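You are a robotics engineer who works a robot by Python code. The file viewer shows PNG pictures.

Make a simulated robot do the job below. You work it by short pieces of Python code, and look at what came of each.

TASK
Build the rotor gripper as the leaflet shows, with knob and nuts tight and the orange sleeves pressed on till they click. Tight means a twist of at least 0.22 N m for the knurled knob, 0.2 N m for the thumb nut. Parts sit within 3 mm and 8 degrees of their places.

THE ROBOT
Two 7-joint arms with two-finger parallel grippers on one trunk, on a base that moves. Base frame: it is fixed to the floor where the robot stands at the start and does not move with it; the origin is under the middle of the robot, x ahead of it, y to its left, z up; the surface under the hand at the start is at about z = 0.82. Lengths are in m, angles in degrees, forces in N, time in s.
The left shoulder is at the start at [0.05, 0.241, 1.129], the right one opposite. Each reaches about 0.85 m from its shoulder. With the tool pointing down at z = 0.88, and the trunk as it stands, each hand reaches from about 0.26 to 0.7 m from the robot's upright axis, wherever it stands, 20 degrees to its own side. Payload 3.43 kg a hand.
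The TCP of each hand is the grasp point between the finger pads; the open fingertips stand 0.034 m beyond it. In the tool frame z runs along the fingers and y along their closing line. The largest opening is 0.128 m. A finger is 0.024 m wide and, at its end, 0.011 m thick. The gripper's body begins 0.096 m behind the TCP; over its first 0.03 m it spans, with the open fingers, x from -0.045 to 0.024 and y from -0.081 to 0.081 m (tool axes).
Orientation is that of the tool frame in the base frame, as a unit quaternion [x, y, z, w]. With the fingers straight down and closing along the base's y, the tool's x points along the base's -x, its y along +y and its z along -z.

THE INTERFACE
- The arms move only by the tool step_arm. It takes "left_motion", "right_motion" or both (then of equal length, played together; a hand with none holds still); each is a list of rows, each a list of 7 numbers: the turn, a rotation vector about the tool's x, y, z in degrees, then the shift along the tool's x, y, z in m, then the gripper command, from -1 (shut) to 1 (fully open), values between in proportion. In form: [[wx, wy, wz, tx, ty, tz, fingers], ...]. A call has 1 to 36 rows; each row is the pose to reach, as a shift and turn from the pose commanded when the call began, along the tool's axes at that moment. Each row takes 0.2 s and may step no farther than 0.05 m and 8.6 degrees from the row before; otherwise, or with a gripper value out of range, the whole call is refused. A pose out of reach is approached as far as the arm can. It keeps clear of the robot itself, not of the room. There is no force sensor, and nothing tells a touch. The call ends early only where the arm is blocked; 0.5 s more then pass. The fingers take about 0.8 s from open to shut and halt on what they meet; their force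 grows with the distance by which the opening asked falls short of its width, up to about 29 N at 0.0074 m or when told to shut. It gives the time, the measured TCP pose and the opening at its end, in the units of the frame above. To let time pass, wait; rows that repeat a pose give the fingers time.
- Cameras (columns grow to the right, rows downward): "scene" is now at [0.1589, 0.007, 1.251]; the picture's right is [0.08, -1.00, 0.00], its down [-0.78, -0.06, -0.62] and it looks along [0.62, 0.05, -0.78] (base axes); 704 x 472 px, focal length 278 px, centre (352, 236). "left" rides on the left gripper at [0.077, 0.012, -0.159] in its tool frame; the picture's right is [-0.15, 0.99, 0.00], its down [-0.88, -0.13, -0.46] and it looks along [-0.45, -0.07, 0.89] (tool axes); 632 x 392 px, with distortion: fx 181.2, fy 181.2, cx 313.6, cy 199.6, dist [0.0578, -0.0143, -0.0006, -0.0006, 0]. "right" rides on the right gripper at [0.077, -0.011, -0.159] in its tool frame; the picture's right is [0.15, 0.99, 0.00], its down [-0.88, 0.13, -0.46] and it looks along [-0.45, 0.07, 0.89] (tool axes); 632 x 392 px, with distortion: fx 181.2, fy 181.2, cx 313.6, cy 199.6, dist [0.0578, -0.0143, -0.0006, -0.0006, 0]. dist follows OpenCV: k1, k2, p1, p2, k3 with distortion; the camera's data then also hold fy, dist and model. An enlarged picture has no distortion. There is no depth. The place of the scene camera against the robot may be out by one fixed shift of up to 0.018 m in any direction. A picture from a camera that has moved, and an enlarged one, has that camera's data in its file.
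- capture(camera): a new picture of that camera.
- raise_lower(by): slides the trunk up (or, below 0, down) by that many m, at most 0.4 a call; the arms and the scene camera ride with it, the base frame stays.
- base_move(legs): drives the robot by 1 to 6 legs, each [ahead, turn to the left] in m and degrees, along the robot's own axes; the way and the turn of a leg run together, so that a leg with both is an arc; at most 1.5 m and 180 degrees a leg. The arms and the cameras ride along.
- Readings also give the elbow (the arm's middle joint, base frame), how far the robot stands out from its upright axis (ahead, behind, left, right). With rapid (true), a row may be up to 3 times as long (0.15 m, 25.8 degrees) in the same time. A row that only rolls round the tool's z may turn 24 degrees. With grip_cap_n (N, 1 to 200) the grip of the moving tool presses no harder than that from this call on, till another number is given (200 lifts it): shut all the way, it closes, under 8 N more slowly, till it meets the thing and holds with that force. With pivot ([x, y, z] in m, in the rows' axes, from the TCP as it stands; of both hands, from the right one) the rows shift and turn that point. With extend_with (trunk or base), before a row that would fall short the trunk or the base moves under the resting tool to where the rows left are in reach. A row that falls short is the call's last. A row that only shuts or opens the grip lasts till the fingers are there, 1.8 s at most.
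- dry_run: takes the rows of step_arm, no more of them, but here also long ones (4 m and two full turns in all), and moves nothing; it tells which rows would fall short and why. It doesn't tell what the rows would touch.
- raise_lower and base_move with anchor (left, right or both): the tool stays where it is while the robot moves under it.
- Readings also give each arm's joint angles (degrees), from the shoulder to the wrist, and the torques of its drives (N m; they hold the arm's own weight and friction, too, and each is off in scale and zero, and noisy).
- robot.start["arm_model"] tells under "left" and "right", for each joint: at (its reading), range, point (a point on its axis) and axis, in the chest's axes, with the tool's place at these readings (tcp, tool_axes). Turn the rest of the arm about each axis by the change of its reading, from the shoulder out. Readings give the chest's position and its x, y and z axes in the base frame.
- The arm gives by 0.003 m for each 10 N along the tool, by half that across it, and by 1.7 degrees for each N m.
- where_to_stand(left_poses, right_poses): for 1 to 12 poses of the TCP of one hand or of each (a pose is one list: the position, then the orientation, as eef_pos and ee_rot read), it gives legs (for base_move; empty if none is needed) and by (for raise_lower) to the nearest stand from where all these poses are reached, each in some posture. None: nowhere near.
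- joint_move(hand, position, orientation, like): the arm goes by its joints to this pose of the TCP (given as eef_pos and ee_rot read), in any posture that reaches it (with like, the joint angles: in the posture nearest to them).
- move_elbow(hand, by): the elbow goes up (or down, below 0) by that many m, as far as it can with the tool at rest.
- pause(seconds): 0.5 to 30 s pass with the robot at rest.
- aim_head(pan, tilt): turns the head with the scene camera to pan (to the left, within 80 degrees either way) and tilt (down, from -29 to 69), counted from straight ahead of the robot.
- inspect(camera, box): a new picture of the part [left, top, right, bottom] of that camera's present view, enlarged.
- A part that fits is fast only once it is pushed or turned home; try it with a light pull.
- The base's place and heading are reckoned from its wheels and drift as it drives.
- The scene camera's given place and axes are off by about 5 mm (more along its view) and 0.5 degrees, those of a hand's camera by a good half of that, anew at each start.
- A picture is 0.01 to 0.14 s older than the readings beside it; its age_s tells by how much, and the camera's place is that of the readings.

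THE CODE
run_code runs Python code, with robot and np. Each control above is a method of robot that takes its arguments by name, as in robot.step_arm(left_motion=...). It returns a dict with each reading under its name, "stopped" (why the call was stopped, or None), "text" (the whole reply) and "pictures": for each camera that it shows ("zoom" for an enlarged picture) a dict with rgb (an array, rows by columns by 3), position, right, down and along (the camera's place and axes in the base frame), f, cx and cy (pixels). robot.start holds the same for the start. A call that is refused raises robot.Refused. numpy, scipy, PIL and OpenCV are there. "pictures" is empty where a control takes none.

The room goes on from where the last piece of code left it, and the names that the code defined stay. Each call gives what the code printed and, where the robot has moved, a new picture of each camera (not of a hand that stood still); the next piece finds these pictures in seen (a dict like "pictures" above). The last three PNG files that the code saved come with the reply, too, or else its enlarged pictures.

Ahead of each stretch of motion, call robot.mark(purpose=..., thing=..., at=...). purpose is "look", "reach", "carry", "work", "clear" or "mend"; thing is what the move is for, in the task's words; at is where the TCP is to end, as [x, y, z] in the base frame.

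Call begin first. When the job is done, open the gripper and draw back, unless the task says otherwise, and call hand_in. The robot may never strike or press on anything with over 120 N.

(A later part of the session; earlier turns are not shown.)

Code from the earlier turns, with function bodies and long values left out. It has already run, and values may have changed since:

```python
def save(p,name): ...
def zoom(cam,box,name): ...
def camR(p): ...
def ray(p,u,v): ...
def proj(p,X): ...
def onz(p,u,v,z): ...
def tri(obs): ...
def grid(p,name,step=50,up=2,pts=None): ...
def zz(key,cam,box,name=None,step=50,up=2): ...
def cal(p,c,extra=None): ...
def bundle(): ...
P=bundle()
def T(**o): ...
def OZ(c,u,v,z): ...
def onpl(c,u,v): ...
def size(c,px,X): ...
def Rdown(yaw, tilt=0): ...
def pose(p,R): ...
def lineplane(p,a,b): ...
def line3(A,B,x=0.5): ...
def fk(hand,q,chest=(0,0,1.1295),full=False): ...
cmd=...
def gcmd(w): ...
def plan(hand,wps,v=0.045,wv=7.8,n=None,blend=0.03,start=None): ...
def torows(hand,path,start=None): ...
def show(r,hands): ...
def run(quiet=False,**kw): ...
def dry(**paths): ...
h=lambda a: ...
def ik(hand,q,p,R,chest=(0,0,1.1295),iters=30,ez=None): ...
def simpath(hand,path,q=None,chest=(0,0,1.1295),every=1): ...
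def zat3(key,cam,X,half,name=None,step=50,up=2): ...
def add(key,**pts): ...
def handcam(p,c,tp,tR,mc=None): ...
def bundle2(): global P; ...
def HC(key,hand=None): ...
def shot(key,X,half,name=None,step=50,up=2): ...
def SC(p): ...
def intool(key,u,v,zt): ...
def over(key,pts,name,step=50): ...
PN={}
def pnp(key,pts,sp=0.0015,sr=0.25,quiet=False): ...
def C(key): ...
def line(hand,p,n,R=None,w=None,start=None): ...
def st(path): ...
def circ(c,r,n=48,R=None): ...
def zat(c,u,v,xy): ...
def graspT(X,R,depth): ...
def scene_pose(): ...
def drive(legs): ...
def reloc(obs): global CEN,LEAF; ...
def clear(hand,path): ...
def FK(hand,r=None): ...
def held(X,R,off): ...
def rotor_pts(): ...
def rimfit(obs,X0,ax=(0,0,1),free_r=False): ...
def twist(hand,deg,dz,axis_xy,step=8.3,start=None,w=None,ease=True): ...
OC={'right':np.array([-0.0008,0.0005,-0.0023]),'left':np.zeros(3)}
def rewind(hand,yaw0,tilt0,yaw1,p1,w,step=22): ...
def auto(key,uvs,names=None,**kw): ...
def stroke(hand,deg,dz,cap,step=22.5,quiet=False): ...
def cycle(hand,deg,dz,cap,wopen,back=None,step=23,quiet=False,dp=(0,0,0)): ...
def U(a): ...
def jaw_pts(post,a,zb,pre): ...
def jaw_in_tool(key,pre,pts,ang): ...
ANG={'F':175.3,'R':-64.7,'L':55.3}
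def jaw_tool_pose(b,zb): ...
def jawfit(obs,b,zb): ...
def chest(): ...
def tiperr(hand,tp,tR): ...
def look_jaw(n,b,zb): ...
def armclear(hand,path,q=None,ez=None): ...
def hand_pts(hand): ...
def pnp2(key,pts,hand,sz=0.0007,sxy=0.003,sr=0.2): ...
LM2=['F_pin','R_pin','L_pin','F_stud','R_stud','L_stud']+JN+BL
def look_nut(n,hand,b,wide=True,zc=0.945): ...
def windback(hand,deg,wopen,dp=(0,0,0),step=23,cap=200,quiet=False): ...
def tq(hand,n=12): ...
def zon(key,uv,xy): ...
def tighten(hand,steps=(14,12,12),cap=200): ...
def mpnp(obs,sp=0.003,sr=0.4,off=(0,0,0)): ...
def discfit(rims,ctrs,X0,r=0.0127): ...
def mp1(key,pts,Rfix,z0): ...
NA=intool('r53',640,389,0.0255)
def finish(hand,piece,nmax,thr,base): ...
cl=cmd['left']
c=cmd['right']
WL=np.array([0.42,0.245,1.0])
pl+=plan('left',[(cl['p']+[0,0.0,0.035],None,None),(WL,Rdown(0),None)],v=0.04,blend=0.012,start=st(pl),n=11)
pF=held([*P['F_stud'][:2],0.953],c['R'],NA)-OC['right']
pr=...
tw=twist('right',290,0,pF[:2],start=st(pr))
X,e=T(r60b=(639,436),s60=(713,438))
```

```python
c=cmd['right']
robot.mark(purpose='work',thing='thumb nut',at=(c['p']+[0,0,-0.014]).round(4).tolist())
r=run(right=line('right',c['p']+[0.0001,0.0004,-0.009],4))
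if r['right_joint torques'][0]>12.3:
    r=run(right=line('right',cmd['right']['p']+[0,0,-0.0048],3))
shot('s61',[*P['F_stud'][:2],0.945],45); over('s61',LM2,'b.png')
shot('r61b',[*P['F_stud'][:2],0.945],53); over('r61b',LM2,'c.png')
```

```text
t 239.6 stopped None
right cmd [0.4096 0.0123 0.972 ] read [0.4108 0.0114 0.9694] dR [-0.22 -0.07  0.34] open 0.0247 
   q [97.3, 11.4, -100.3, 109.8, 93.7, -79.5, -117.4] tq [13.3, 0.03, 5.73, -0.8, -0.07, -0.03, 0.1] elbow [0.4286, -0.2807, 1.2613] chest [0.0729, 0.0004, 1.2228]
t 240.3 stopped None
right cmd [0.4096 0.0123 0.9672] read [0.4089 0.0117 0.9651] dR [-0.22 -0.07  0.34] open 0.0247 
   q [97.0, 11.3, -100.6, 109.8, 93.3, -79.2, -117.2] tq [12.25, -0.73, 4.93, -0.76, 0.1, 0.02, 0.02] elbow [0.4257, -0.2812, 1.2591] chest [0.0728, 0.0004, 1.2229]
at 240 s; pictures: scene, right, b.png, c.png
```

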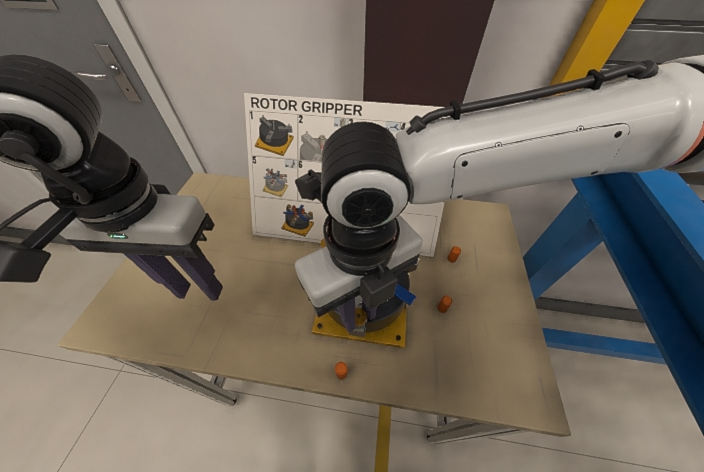

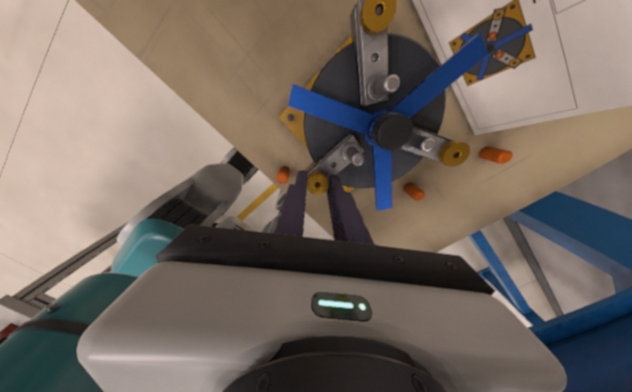

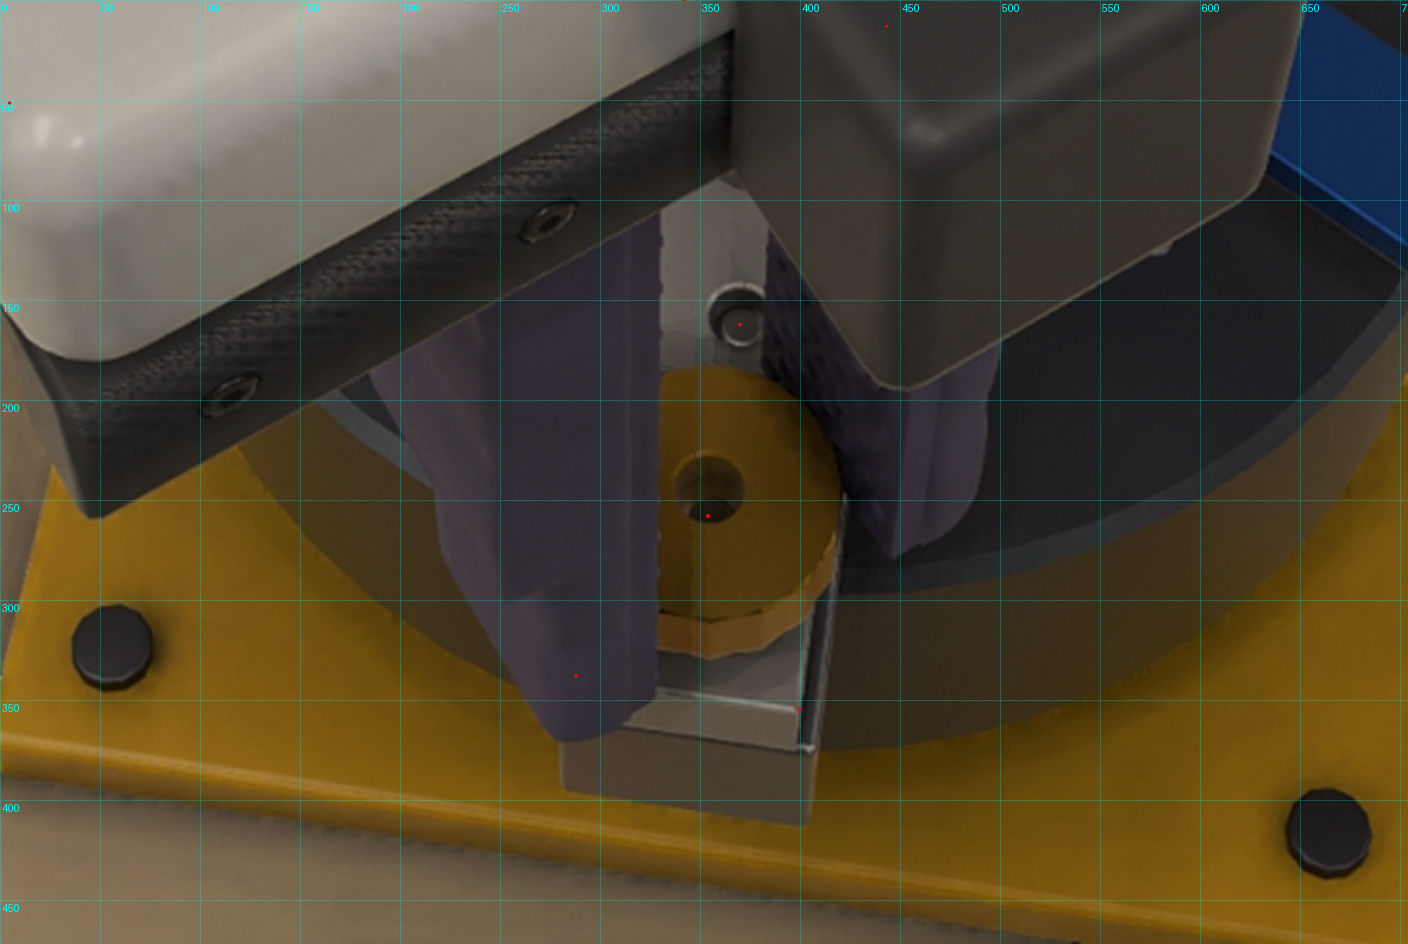

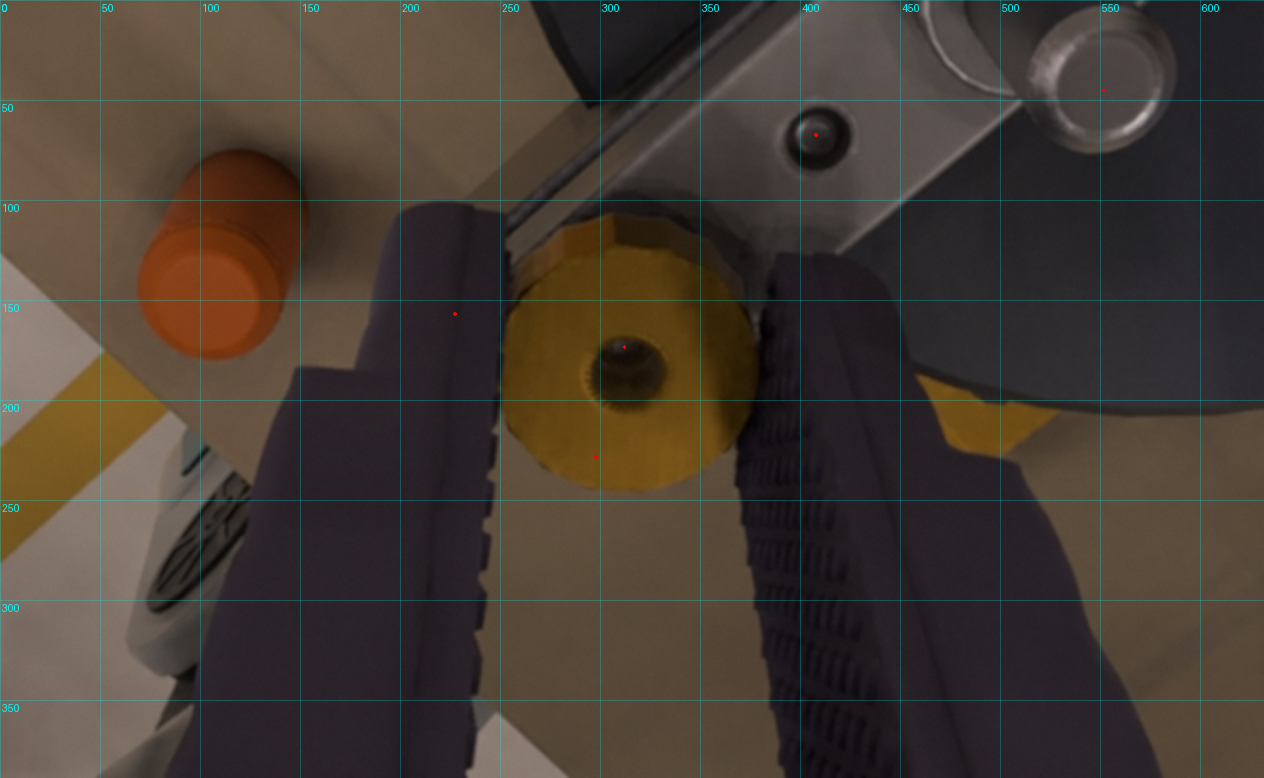

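```python
print(zon('s61',(709,487),P['F_stud'][:2]))
c=cmd['right']
pr=twist('right',283,0.0012,c['p'][:2],step=22.5)
bk=twist('right',-322,0,c['p'][:2],step=23,start=st(pr)); print(armclear('right',pr+bk),clear('right',pr+bk))
r=run(right=pr)
for i in range(3):
    if r['right_joint torques'][6]>0.25 or r['stopped']: break
    r=cycle('right',322,0.0009,18,0.035,dp=(0,0,-0.0003 if i<2 else 0.0005))
shot('s62',[*P['F_stud'][:2],0.935],45); over('s62',LM2,'b.png')
shot('r62b',[*P['F_stud'][:2],0.935],53); over('r62b',LM2,'c.png')
```

```text
(np.float64(0.9411), np.float64(0.1))
(np.float64(0.135), array([  96.,   12., -100.,  110.,   93.,  -80., -156.]), array([ 0.429, -0.283,  1.253])) (np.float64(0.193), np.float64(0.276))
t 243.7 stopped None
right cmd [0.4096 0.0123 0.966 ] read [0.4106 0.0119 0.9643] dR [ 0.06 -0.32  0.14] open 0.0247 
   q [108.0, 8.0, -110.8, 109.4, 101.8, -67.9, 163.9] tq [11.54, -0.65, 4.59, -0.97, 0.3, 0.54, 0.15] elbow [0.4196, -0.2662, 1.3116] chest [0.0711, -0.0006, 1.2219]
t 252.1 stopped None
right cmd [0.4096 0.0123 0.9648] read [0.4103 0.0123 0.9615] dR [-0.07 -0.51  0.4 ] open 0.0247 
   q [107.6, 7.9, -111.0, 109.5, 101.3, -67.9, 164.4] tq [12.54, -0.55, 5.65, -0.44, 0.65, 0.56, 0.14] elbow [0.4211, -0.2635, 1.3099] chest [0.0716, -0.0005, 1.2219]
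t 260.7 stopped None
right cmd [0.4096 0.0123 0.9636] read [0.41   0.0121 0.96  ] dR [ 0.19 -0.13  0.3 ] open 0.0254 
   q [106.9, 8.3, -110.6, 109.5, 100.8, -68.0, 164.2] tq [12.67, -0.05, 5.46, -0.19, 0.75, 0.22, 0.18] elbow [0.4171, -0.2663, 1.3079] chest [0.0726, 0.0012, 1.2224]
t 269.2 stopped None
right cmd [0.4096 0.0123 0.9632] read [0.41   0.0119 0.9598] dR [-0.03 -0.25  0.24] open 0.0252 
   q [106.6, 8.4, -110.2, 109.7, 100.2, -68.6, 164.5] tq [13.0, -0.84, 5.97, -0.47, 0.75, 0.33, 0.16] elbow [0.418, -0.2665, 1.3045] chest [0.073, -0.0001, 1.2216]
at 269 s; pictures: scene, right, b.png, c.png
```

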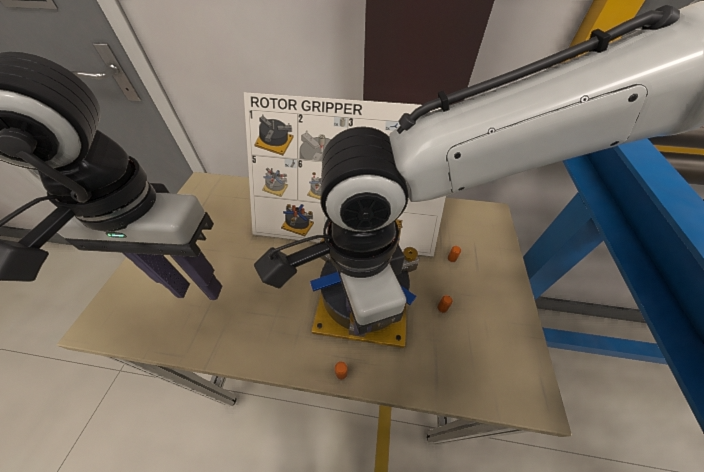

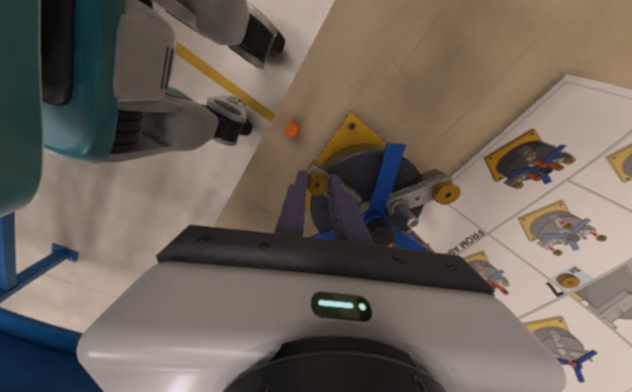

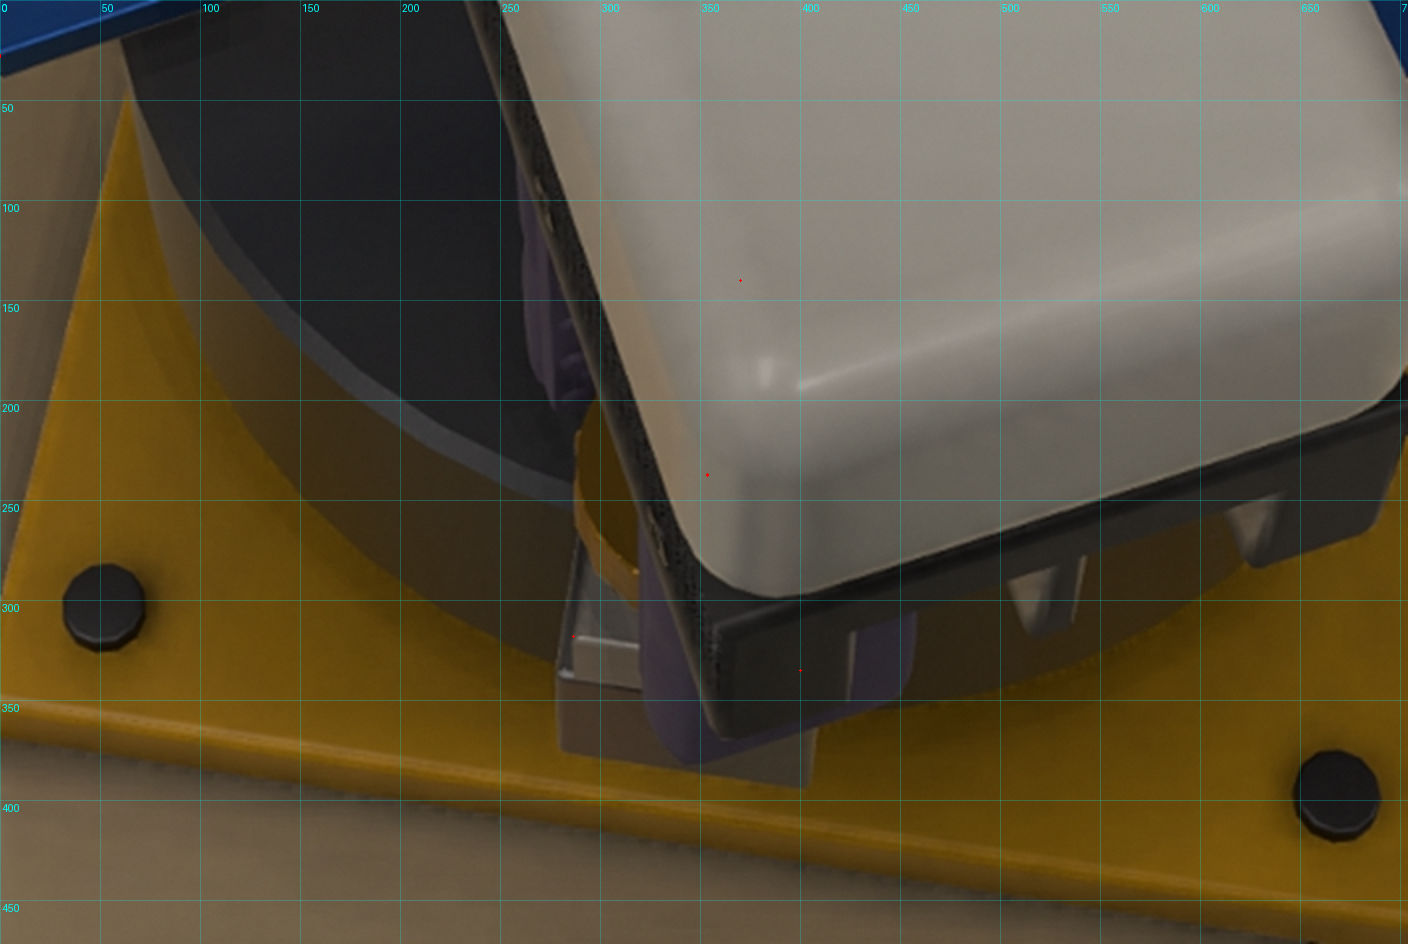

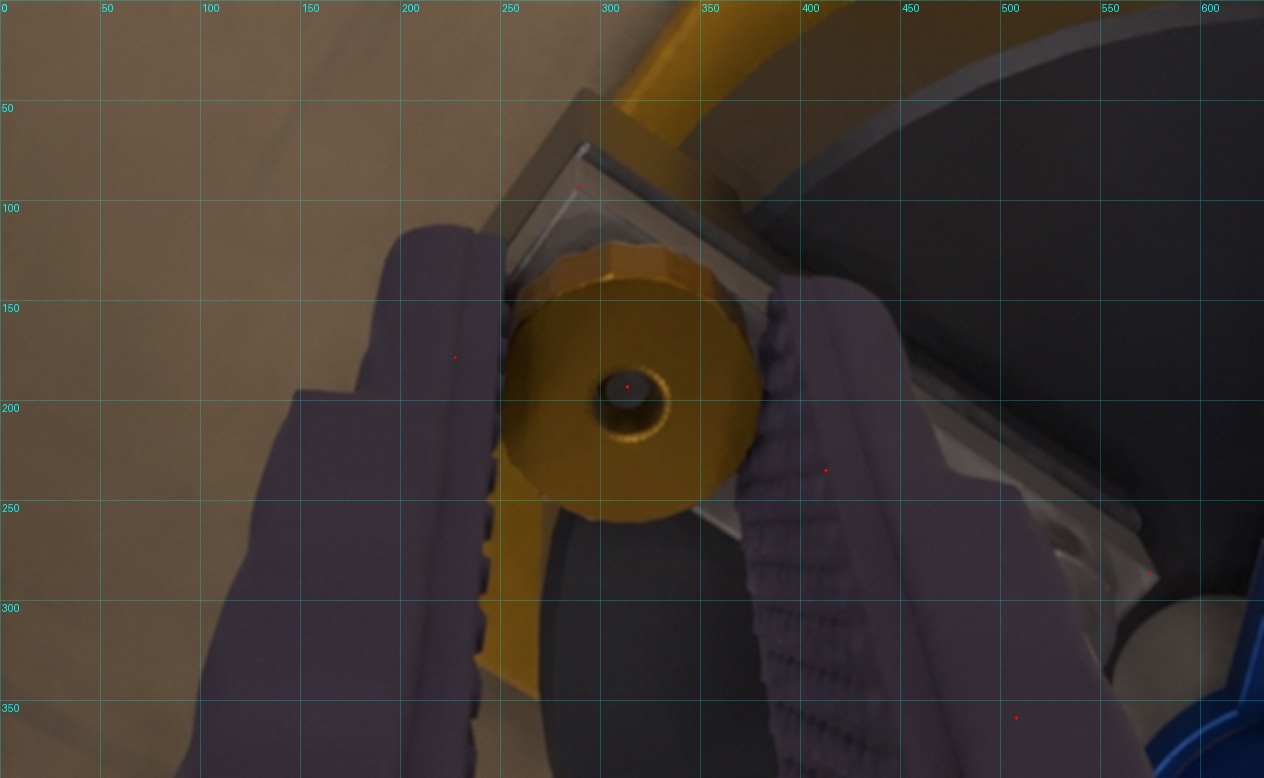

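```python
r=windback('right',290,0.035,dp=(0,0,0.0002))
r=finish('right',130,1,0.12,0.13)
if r['right_joint torques'][6]<0.25: r=finish('right',45,3,0.12,0.13)
shot('s63',[*P['F_stud'][:2],0.935],40); over('s63',LM2,'b.png')
shot('r63b',[*P['F_stud'][:2],0.935],53); over('r63b',LM2,'c.png')
```

```text
(np.float64(0.134), array([  97.,   11., -101.,  110.,   93.,  -79., -124.]), array([ 0.429, -0.283,  1.255])) (np.float64(0.192), np.float64(0.275))
t 273.3 stopped None
right cmd [0.4096 0.0123 0.9634] read [0.4092 0.0132 0.959 ] dR [-0.39 -0.27  0.06] open 0.0346 
   q [96.5, 10.9, -101.1, 109.4, 92.8, -79.0, -124.4] tq [12.96, -0.47, 5.8, -0.88, 0.06, 0.0, 0.09] elbow [0.4311, -0.2783, 1.2526] chest [0.0728, 0.0016, 1.2203]
t 276.3 j7 5.1 tq7 0.03 open 0.025
t 277.3 j7 50.0 tq7 0.15 open 0.025
t 278.7 j7 94.5 tq7 0.17 open 0.025
t 280.3 j7 139.1 tq7 0.16 open 0.025
at 280 s; pictures: scene, right, b.png, c.png
```

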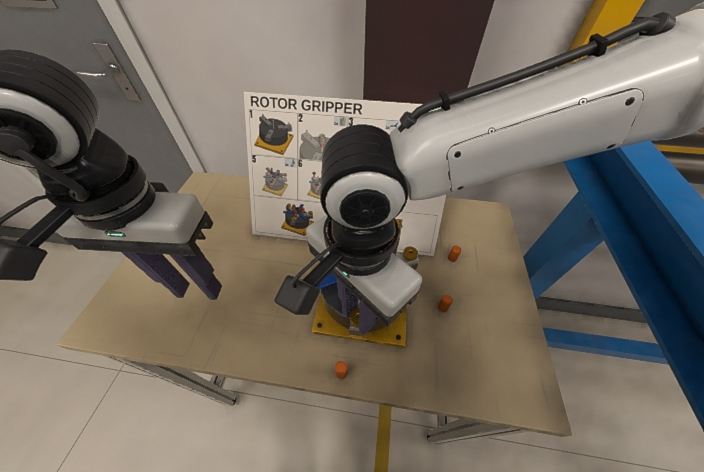

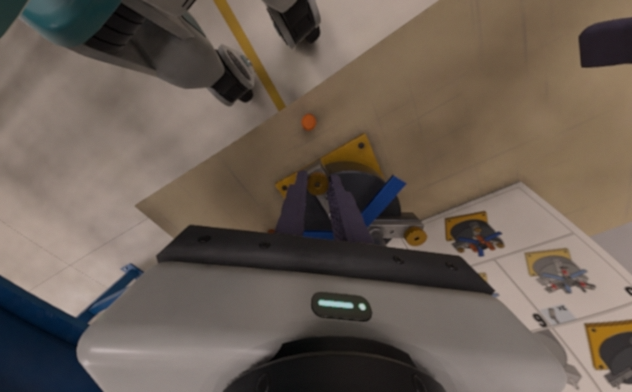

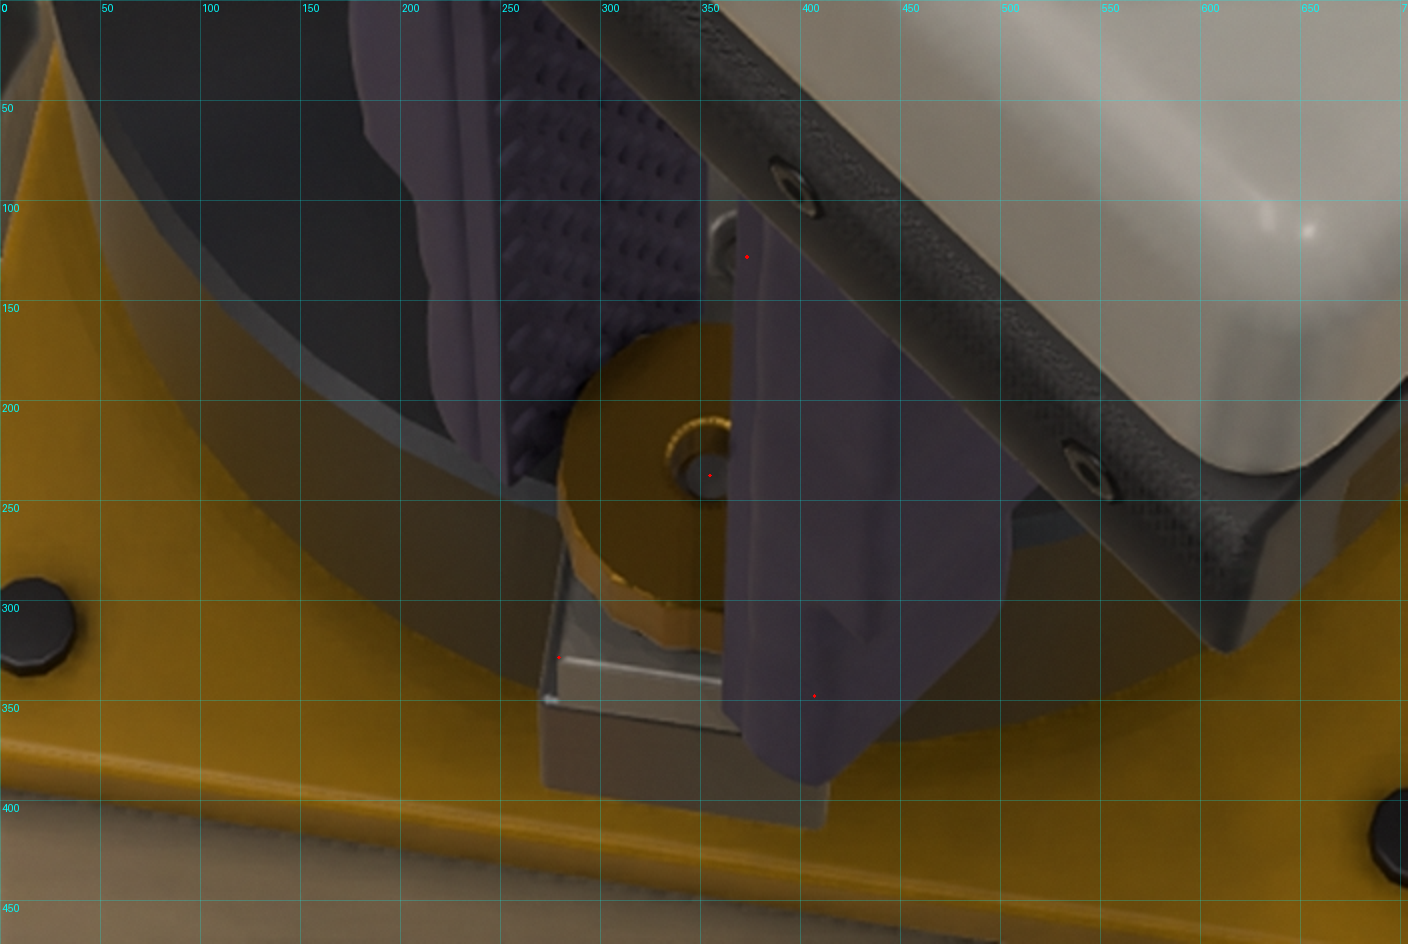

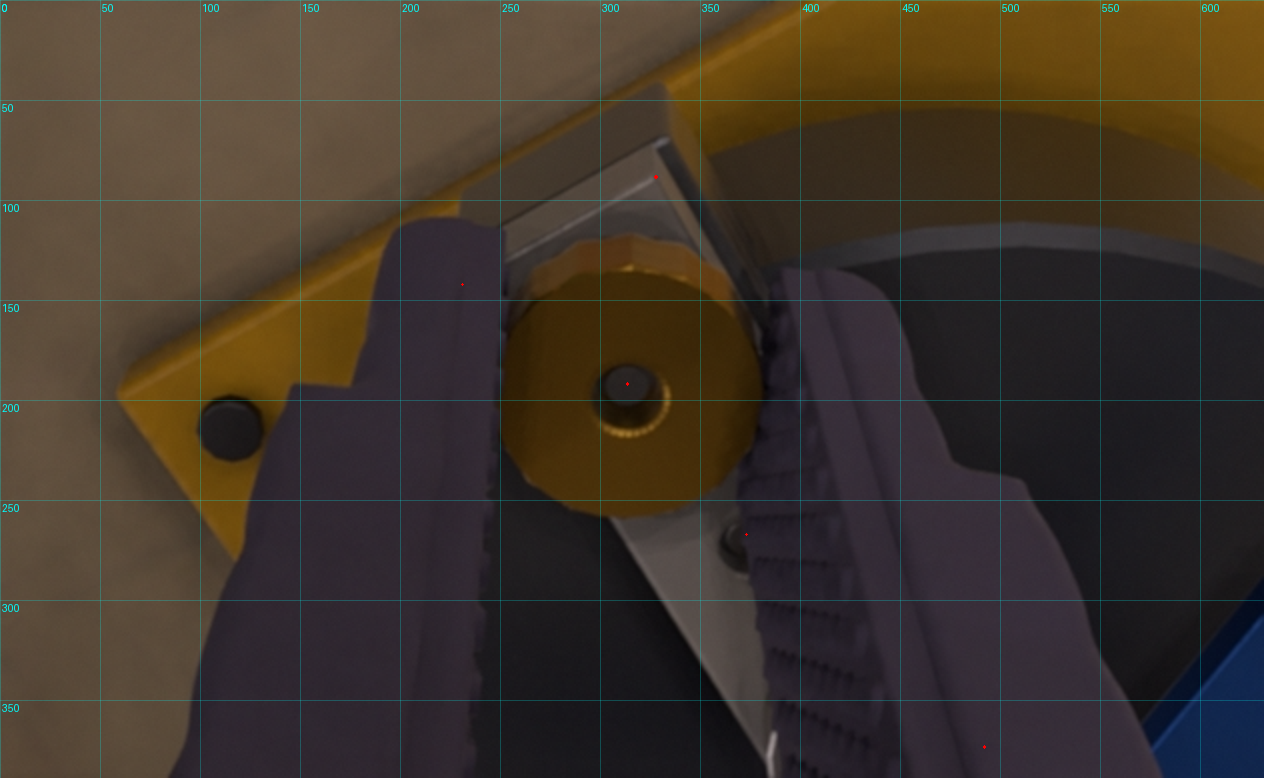

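```python
print(zon('s63',(710,459),P['F_stud'][:2]))
for i,d in enumerate((11,12)):
    c=cmd['right']; r=run(right=twist('right',d,0,c['p'][:2],step=6,ease=False),quiet=True)
    print(r['t'],r['right_joint angles'][6],r['right_joint torques'][6],r['right_opening'])
    shot(f'r64{i}',[*P['F_stud'][:2],0.935],53); over(f'r64{i}',LM2,'ab'[i]+'.png')
```

```text
(np.float64(0.9376), np.float64(0.7))
281.1 149.8 0.32 0.0245
281.9 161.8 0.39 0.0246
at 282 s; pictures: scene, right, a.png, b.png
```

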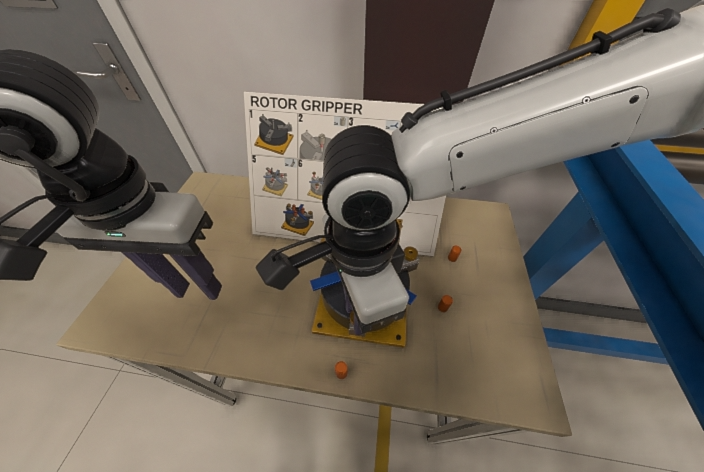

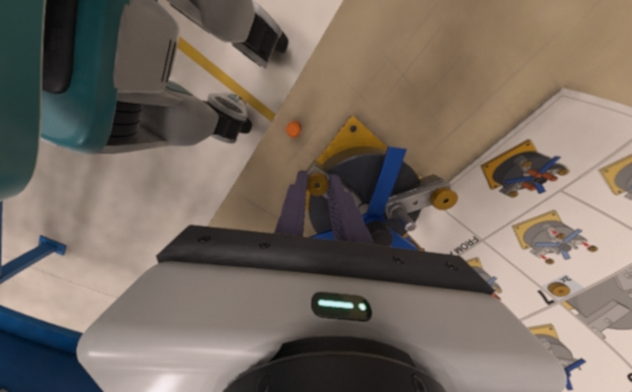

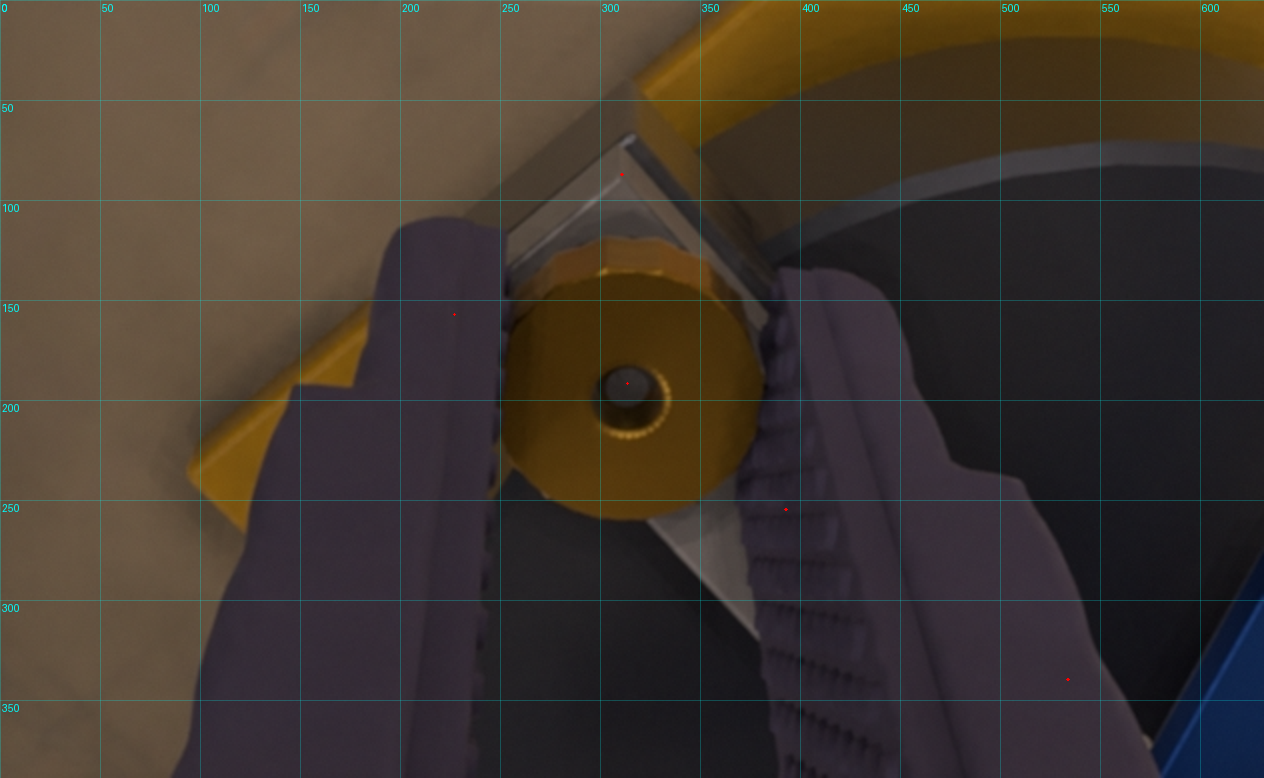

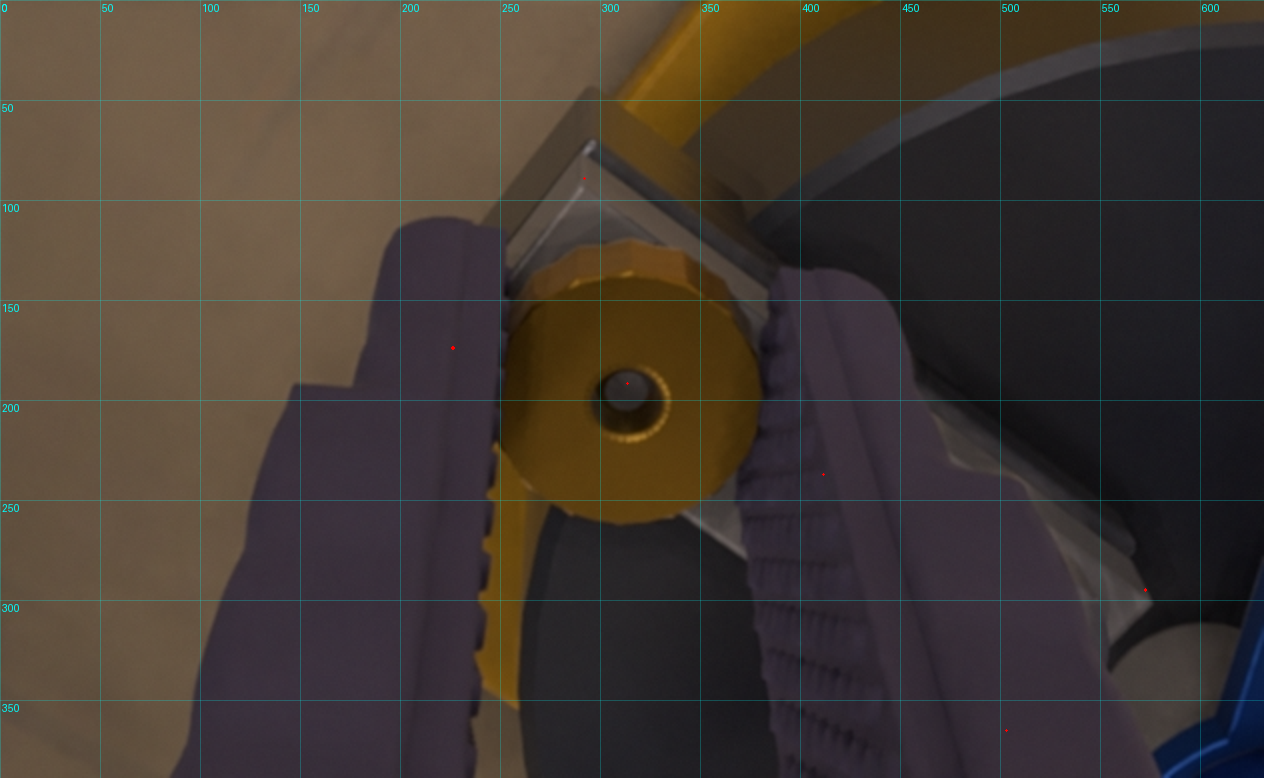

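```python
shot('s65a',(P['slA']+P['slB'])/2+[0,0,-0.01],58); over('s65a',['slA','slB'],'a.png')
shot('s65f',P['slF']+[0,0,-0.01],30); over('s65f',['slF'],'b.png')
shot('l65',P['slF']+[0,0,-0.01],53); over('l65',['slF']+LM2,'c.png')
```

```text
at 282 s; pictures: a.png, b.png, c.png
```

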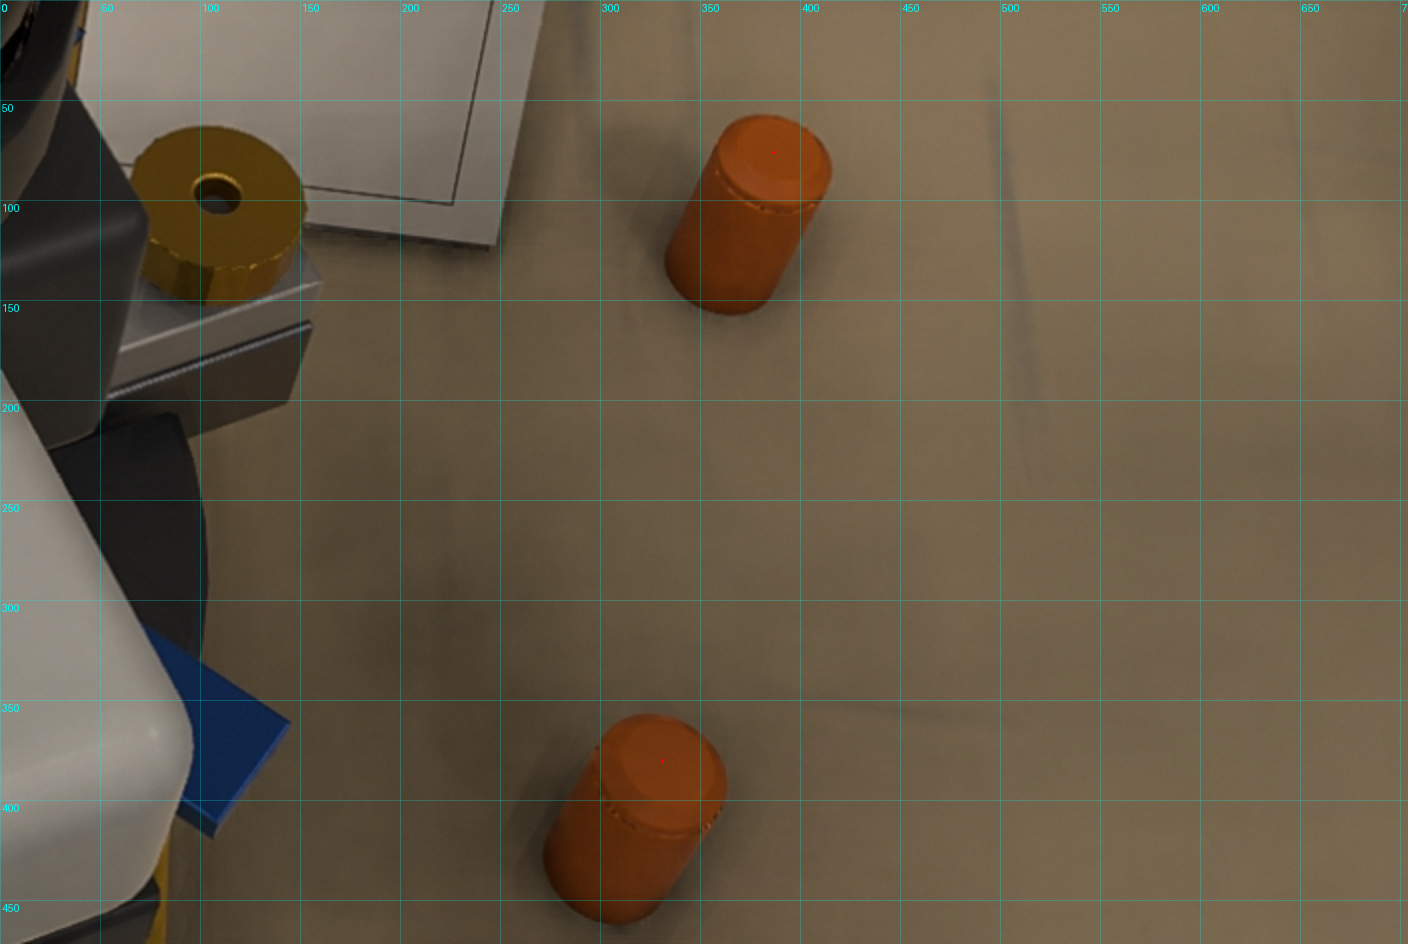

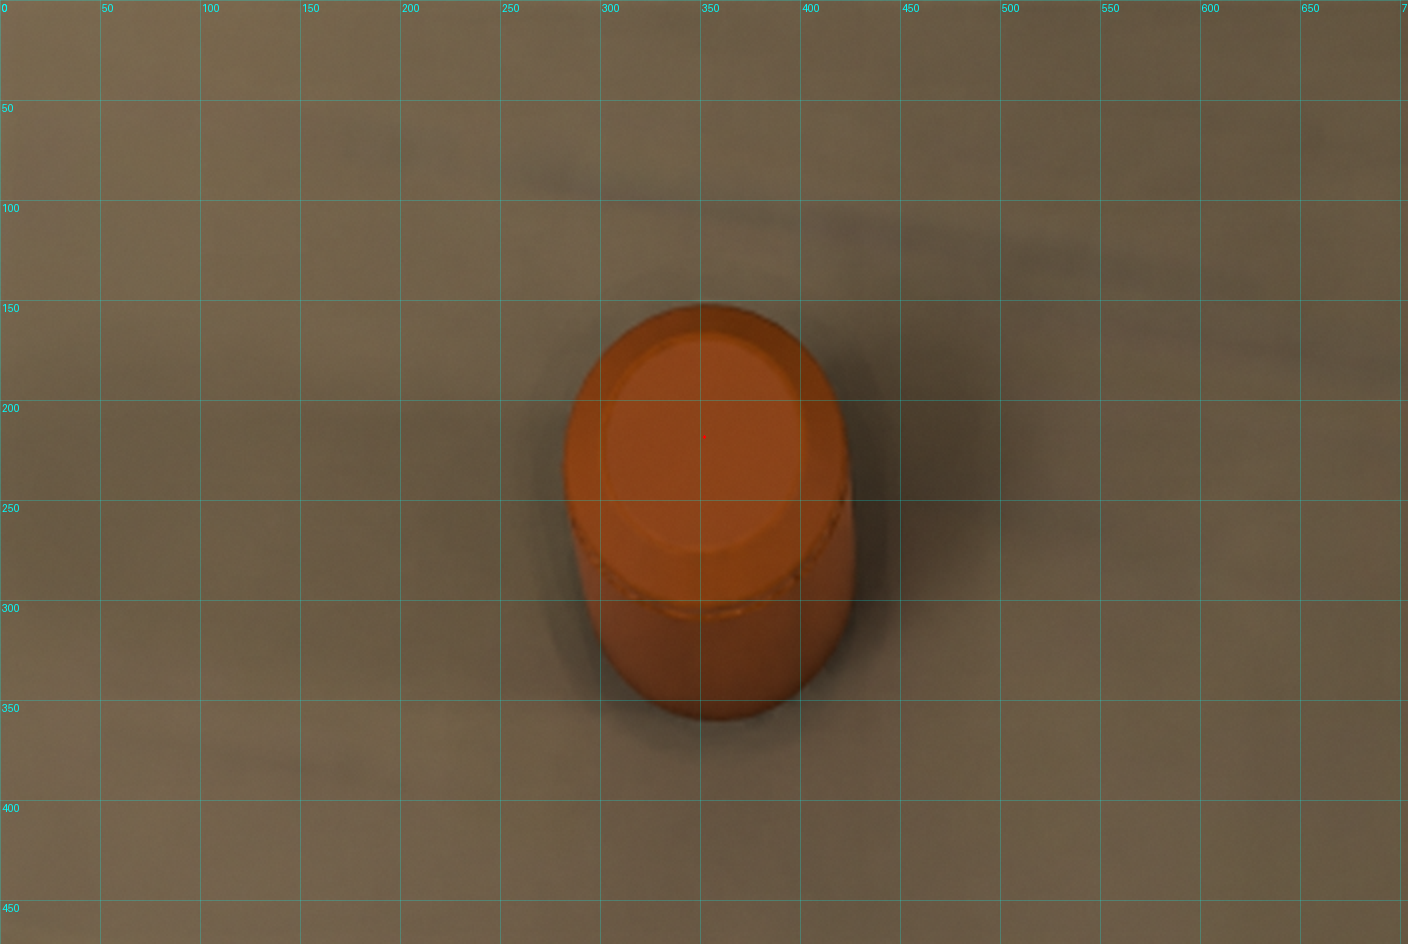

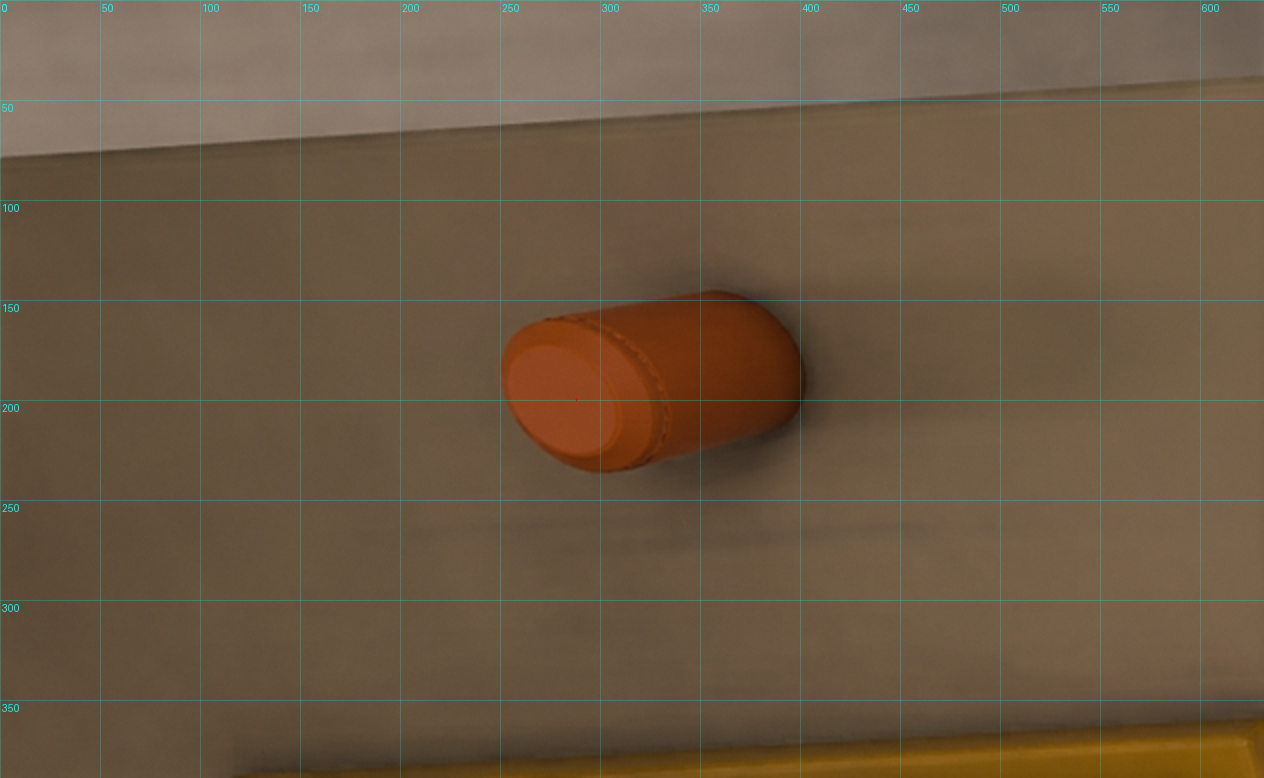

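```python
print(T(s65f=(704,442),r60b=(228,328)), T(s65f=(704,442),l65=(562,400)), T(s65a=(664,762),r60=(975,603)), OZ('s65a',775,151,0.858), OZ('s65a',664,762,0.858),OZ('s65f',704,442,0.858))
OC['left']=np.array([-0.0007,-0.0003,-0.0004])
P['slF']=OZ('s65f',704,442,0.858); P['slA']=OZ('s65a',664,762,0.858); P['slB']=OZ('s65a',775,151,0.858)
cl=cmd['left']; c=cmd['right']
gA=P['slA']+[0,0,0.014]-OC['right']; gF=P['slF']+[0,0,0.014]-OC['left']
RA=Rdown(-58); RF=Rdown(0)
pr=[(c['p'],c['R'],0.036)]
pr+=plan('right',[([c['p'][0],c['p'][1],1.005],None,None),([gA[0],gA[1],0.995],RA,0.042),(gA+[0,0,0.04],None,None),(gA,None,None)],v=0.04,blend=0.018,start=st(pr),n=15)
pl=[(cl['p'],cl['R'],cl['w'])]*3+plan('left',[([gF[0]-0.003,gF[1]+0.005,0.975],RF,0.042),(gF+[0,0,0.045],None,None),(gF,None,None)],v=0.04,blend=0.03,n=13)
for a,b in zip(pl,pr): print(a[0].round(3),b[0].round(3))
print(armclear('right',pr),clear('right',pr),armclear('left',pl),clear('left',pl))
dry(left=pl,right=pr)
```

```text
(array([0.3558, 0.0358, 0.8583]), [0.16, 0.16]) (array([0.3555, 0.0358, 0.8602]), [0.28, 0.28]) (array([ 0.4884, -0.1514,  0.8536]), [0.94, 0.94]) [ 0.6057 -0.1867  0.858 ] [ 0.487  -0.1507  0.858 ] [0.3558 0.036  0.858 ]
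[0.42  0.245 1.   ] [0.41  0.012 0.963]
[0.42  0.245 1.   ] [0.41  0.012 0.973]
[0.42  0.245 1.   ] [0.41  0.011 0.993]
[0.416 0.234 0.999] [ 0.416 -0.002  1.004]
[0.409 0.213 0.996] [ 0.427 -0.025  1.003]
[0.401 0.186 0.993] [ 0.438 -0.048  1.001]
[0.392 0.159 0.989] [ 0.449 -0.072  1.   ]
[0.383 0.132 0.986] [ 0.461 -0.095  0.998]
[0.374 0.105 0.983] [ 0.472 -0.119  0.997]
[0.366 0.078 0.98 ] [ 0.482 -0.141  0.994]
[0.358 0.055 0.973] [ 0.487 -0.151  0.979]
[0.355 0.041 0.956] [ 0.487 -0.151  0.953]
[0.356 0.038 0.929] [ 0.487 -0.151  0.927]
[0.356 0.036 0.901] [ 0.487 -0.151  0.901]
[0.356 0.036 0.882] [ 0.487 -0.151  0.883]
[0.356 0.036 0.872] [ 0.487 -0.151  0.874]
(np.float64(0.091), array([  97.,   35., -119.,  108.,   88.,  -64.,  130.]), array([ 0.387, -0.402,  1.242])) (np.float64(0.076), np.float64(0.16)) (np.float64(0.37), array([  89.,   16., -112.,  122., -103.,   72.,  -72.]), array([0.425, 0.312, 1.207])) (np.float64(0.245), np.float64(0.326))
every row is in reach
at 282 s; pictures: scene
```

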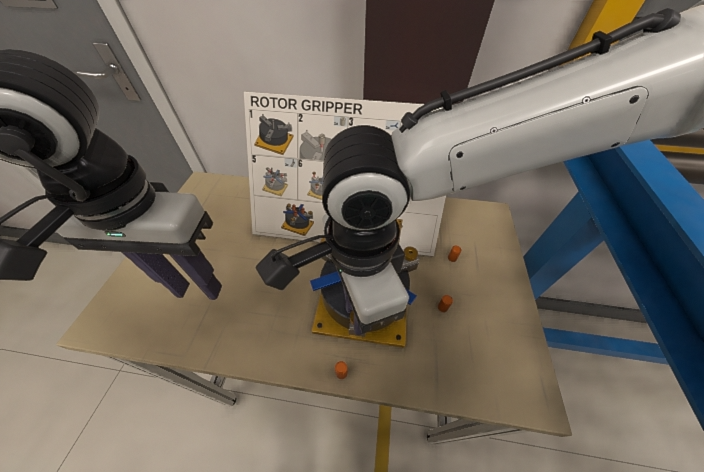

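```python
pl=[(cl['p'],cl['R'],cl['w'])]*4+plan('left',[([gF[0]-0.003,gF[1]+0.005,0.975],RF,0.042),(gF+[0,0,0.045],None,None),(gF,None,None)],v=0.04,blend=0.03,n=13)
robot.mark(purpose='reach',thing='orange sleeves',at=gA.round(4).tolist())
r=run(left=pl,right=pr,grip_cap_n=200)
shot('r66',P['slA']+[0,0,-0.01],53); over('r66',['slA','slB']+LM2,'a.png')
shot('l66',P['slF']+[0,0,-0.01],53); over('l66',['slF']+LM2,'b.png')
```

```text
t 286.7 stopped None
left cmd [0.3565 0.0363 0.8724] read [0.3573 0.0381 0.8686] dR [-0.23 -0.34 -0.34] open 0.0418 
   q [88.2, 16.5, -112.6, 121.8, -104.4, 71.7, -71.6] tq [12.49, 0.98, 4.25, 0.91, -0.07, 0.06, -0.09] elbow [0.4233, 0.3114, 1.2069] chest [0.072, 0.0003, 1.2234]
right cmd [ 0.487  -0.1513  0.8745] read [ 0.4874 -0.1518  0.8716] dR [ 0.14 -0.21  0.15] open 0.0419 
   q [96.2, 34.4, -119.6, 107.5, 87.0, -63.8, 130.6] tq [14.3, -0.63, 5.39, -0.12, 0.08, 0.03, 0.13] elbow [0.3888, -0.4014, 1.2404] chest [0.072, 0.0003, 1.2234]
at 287 s; pictures: scene, right, left, a.png, b.png
```

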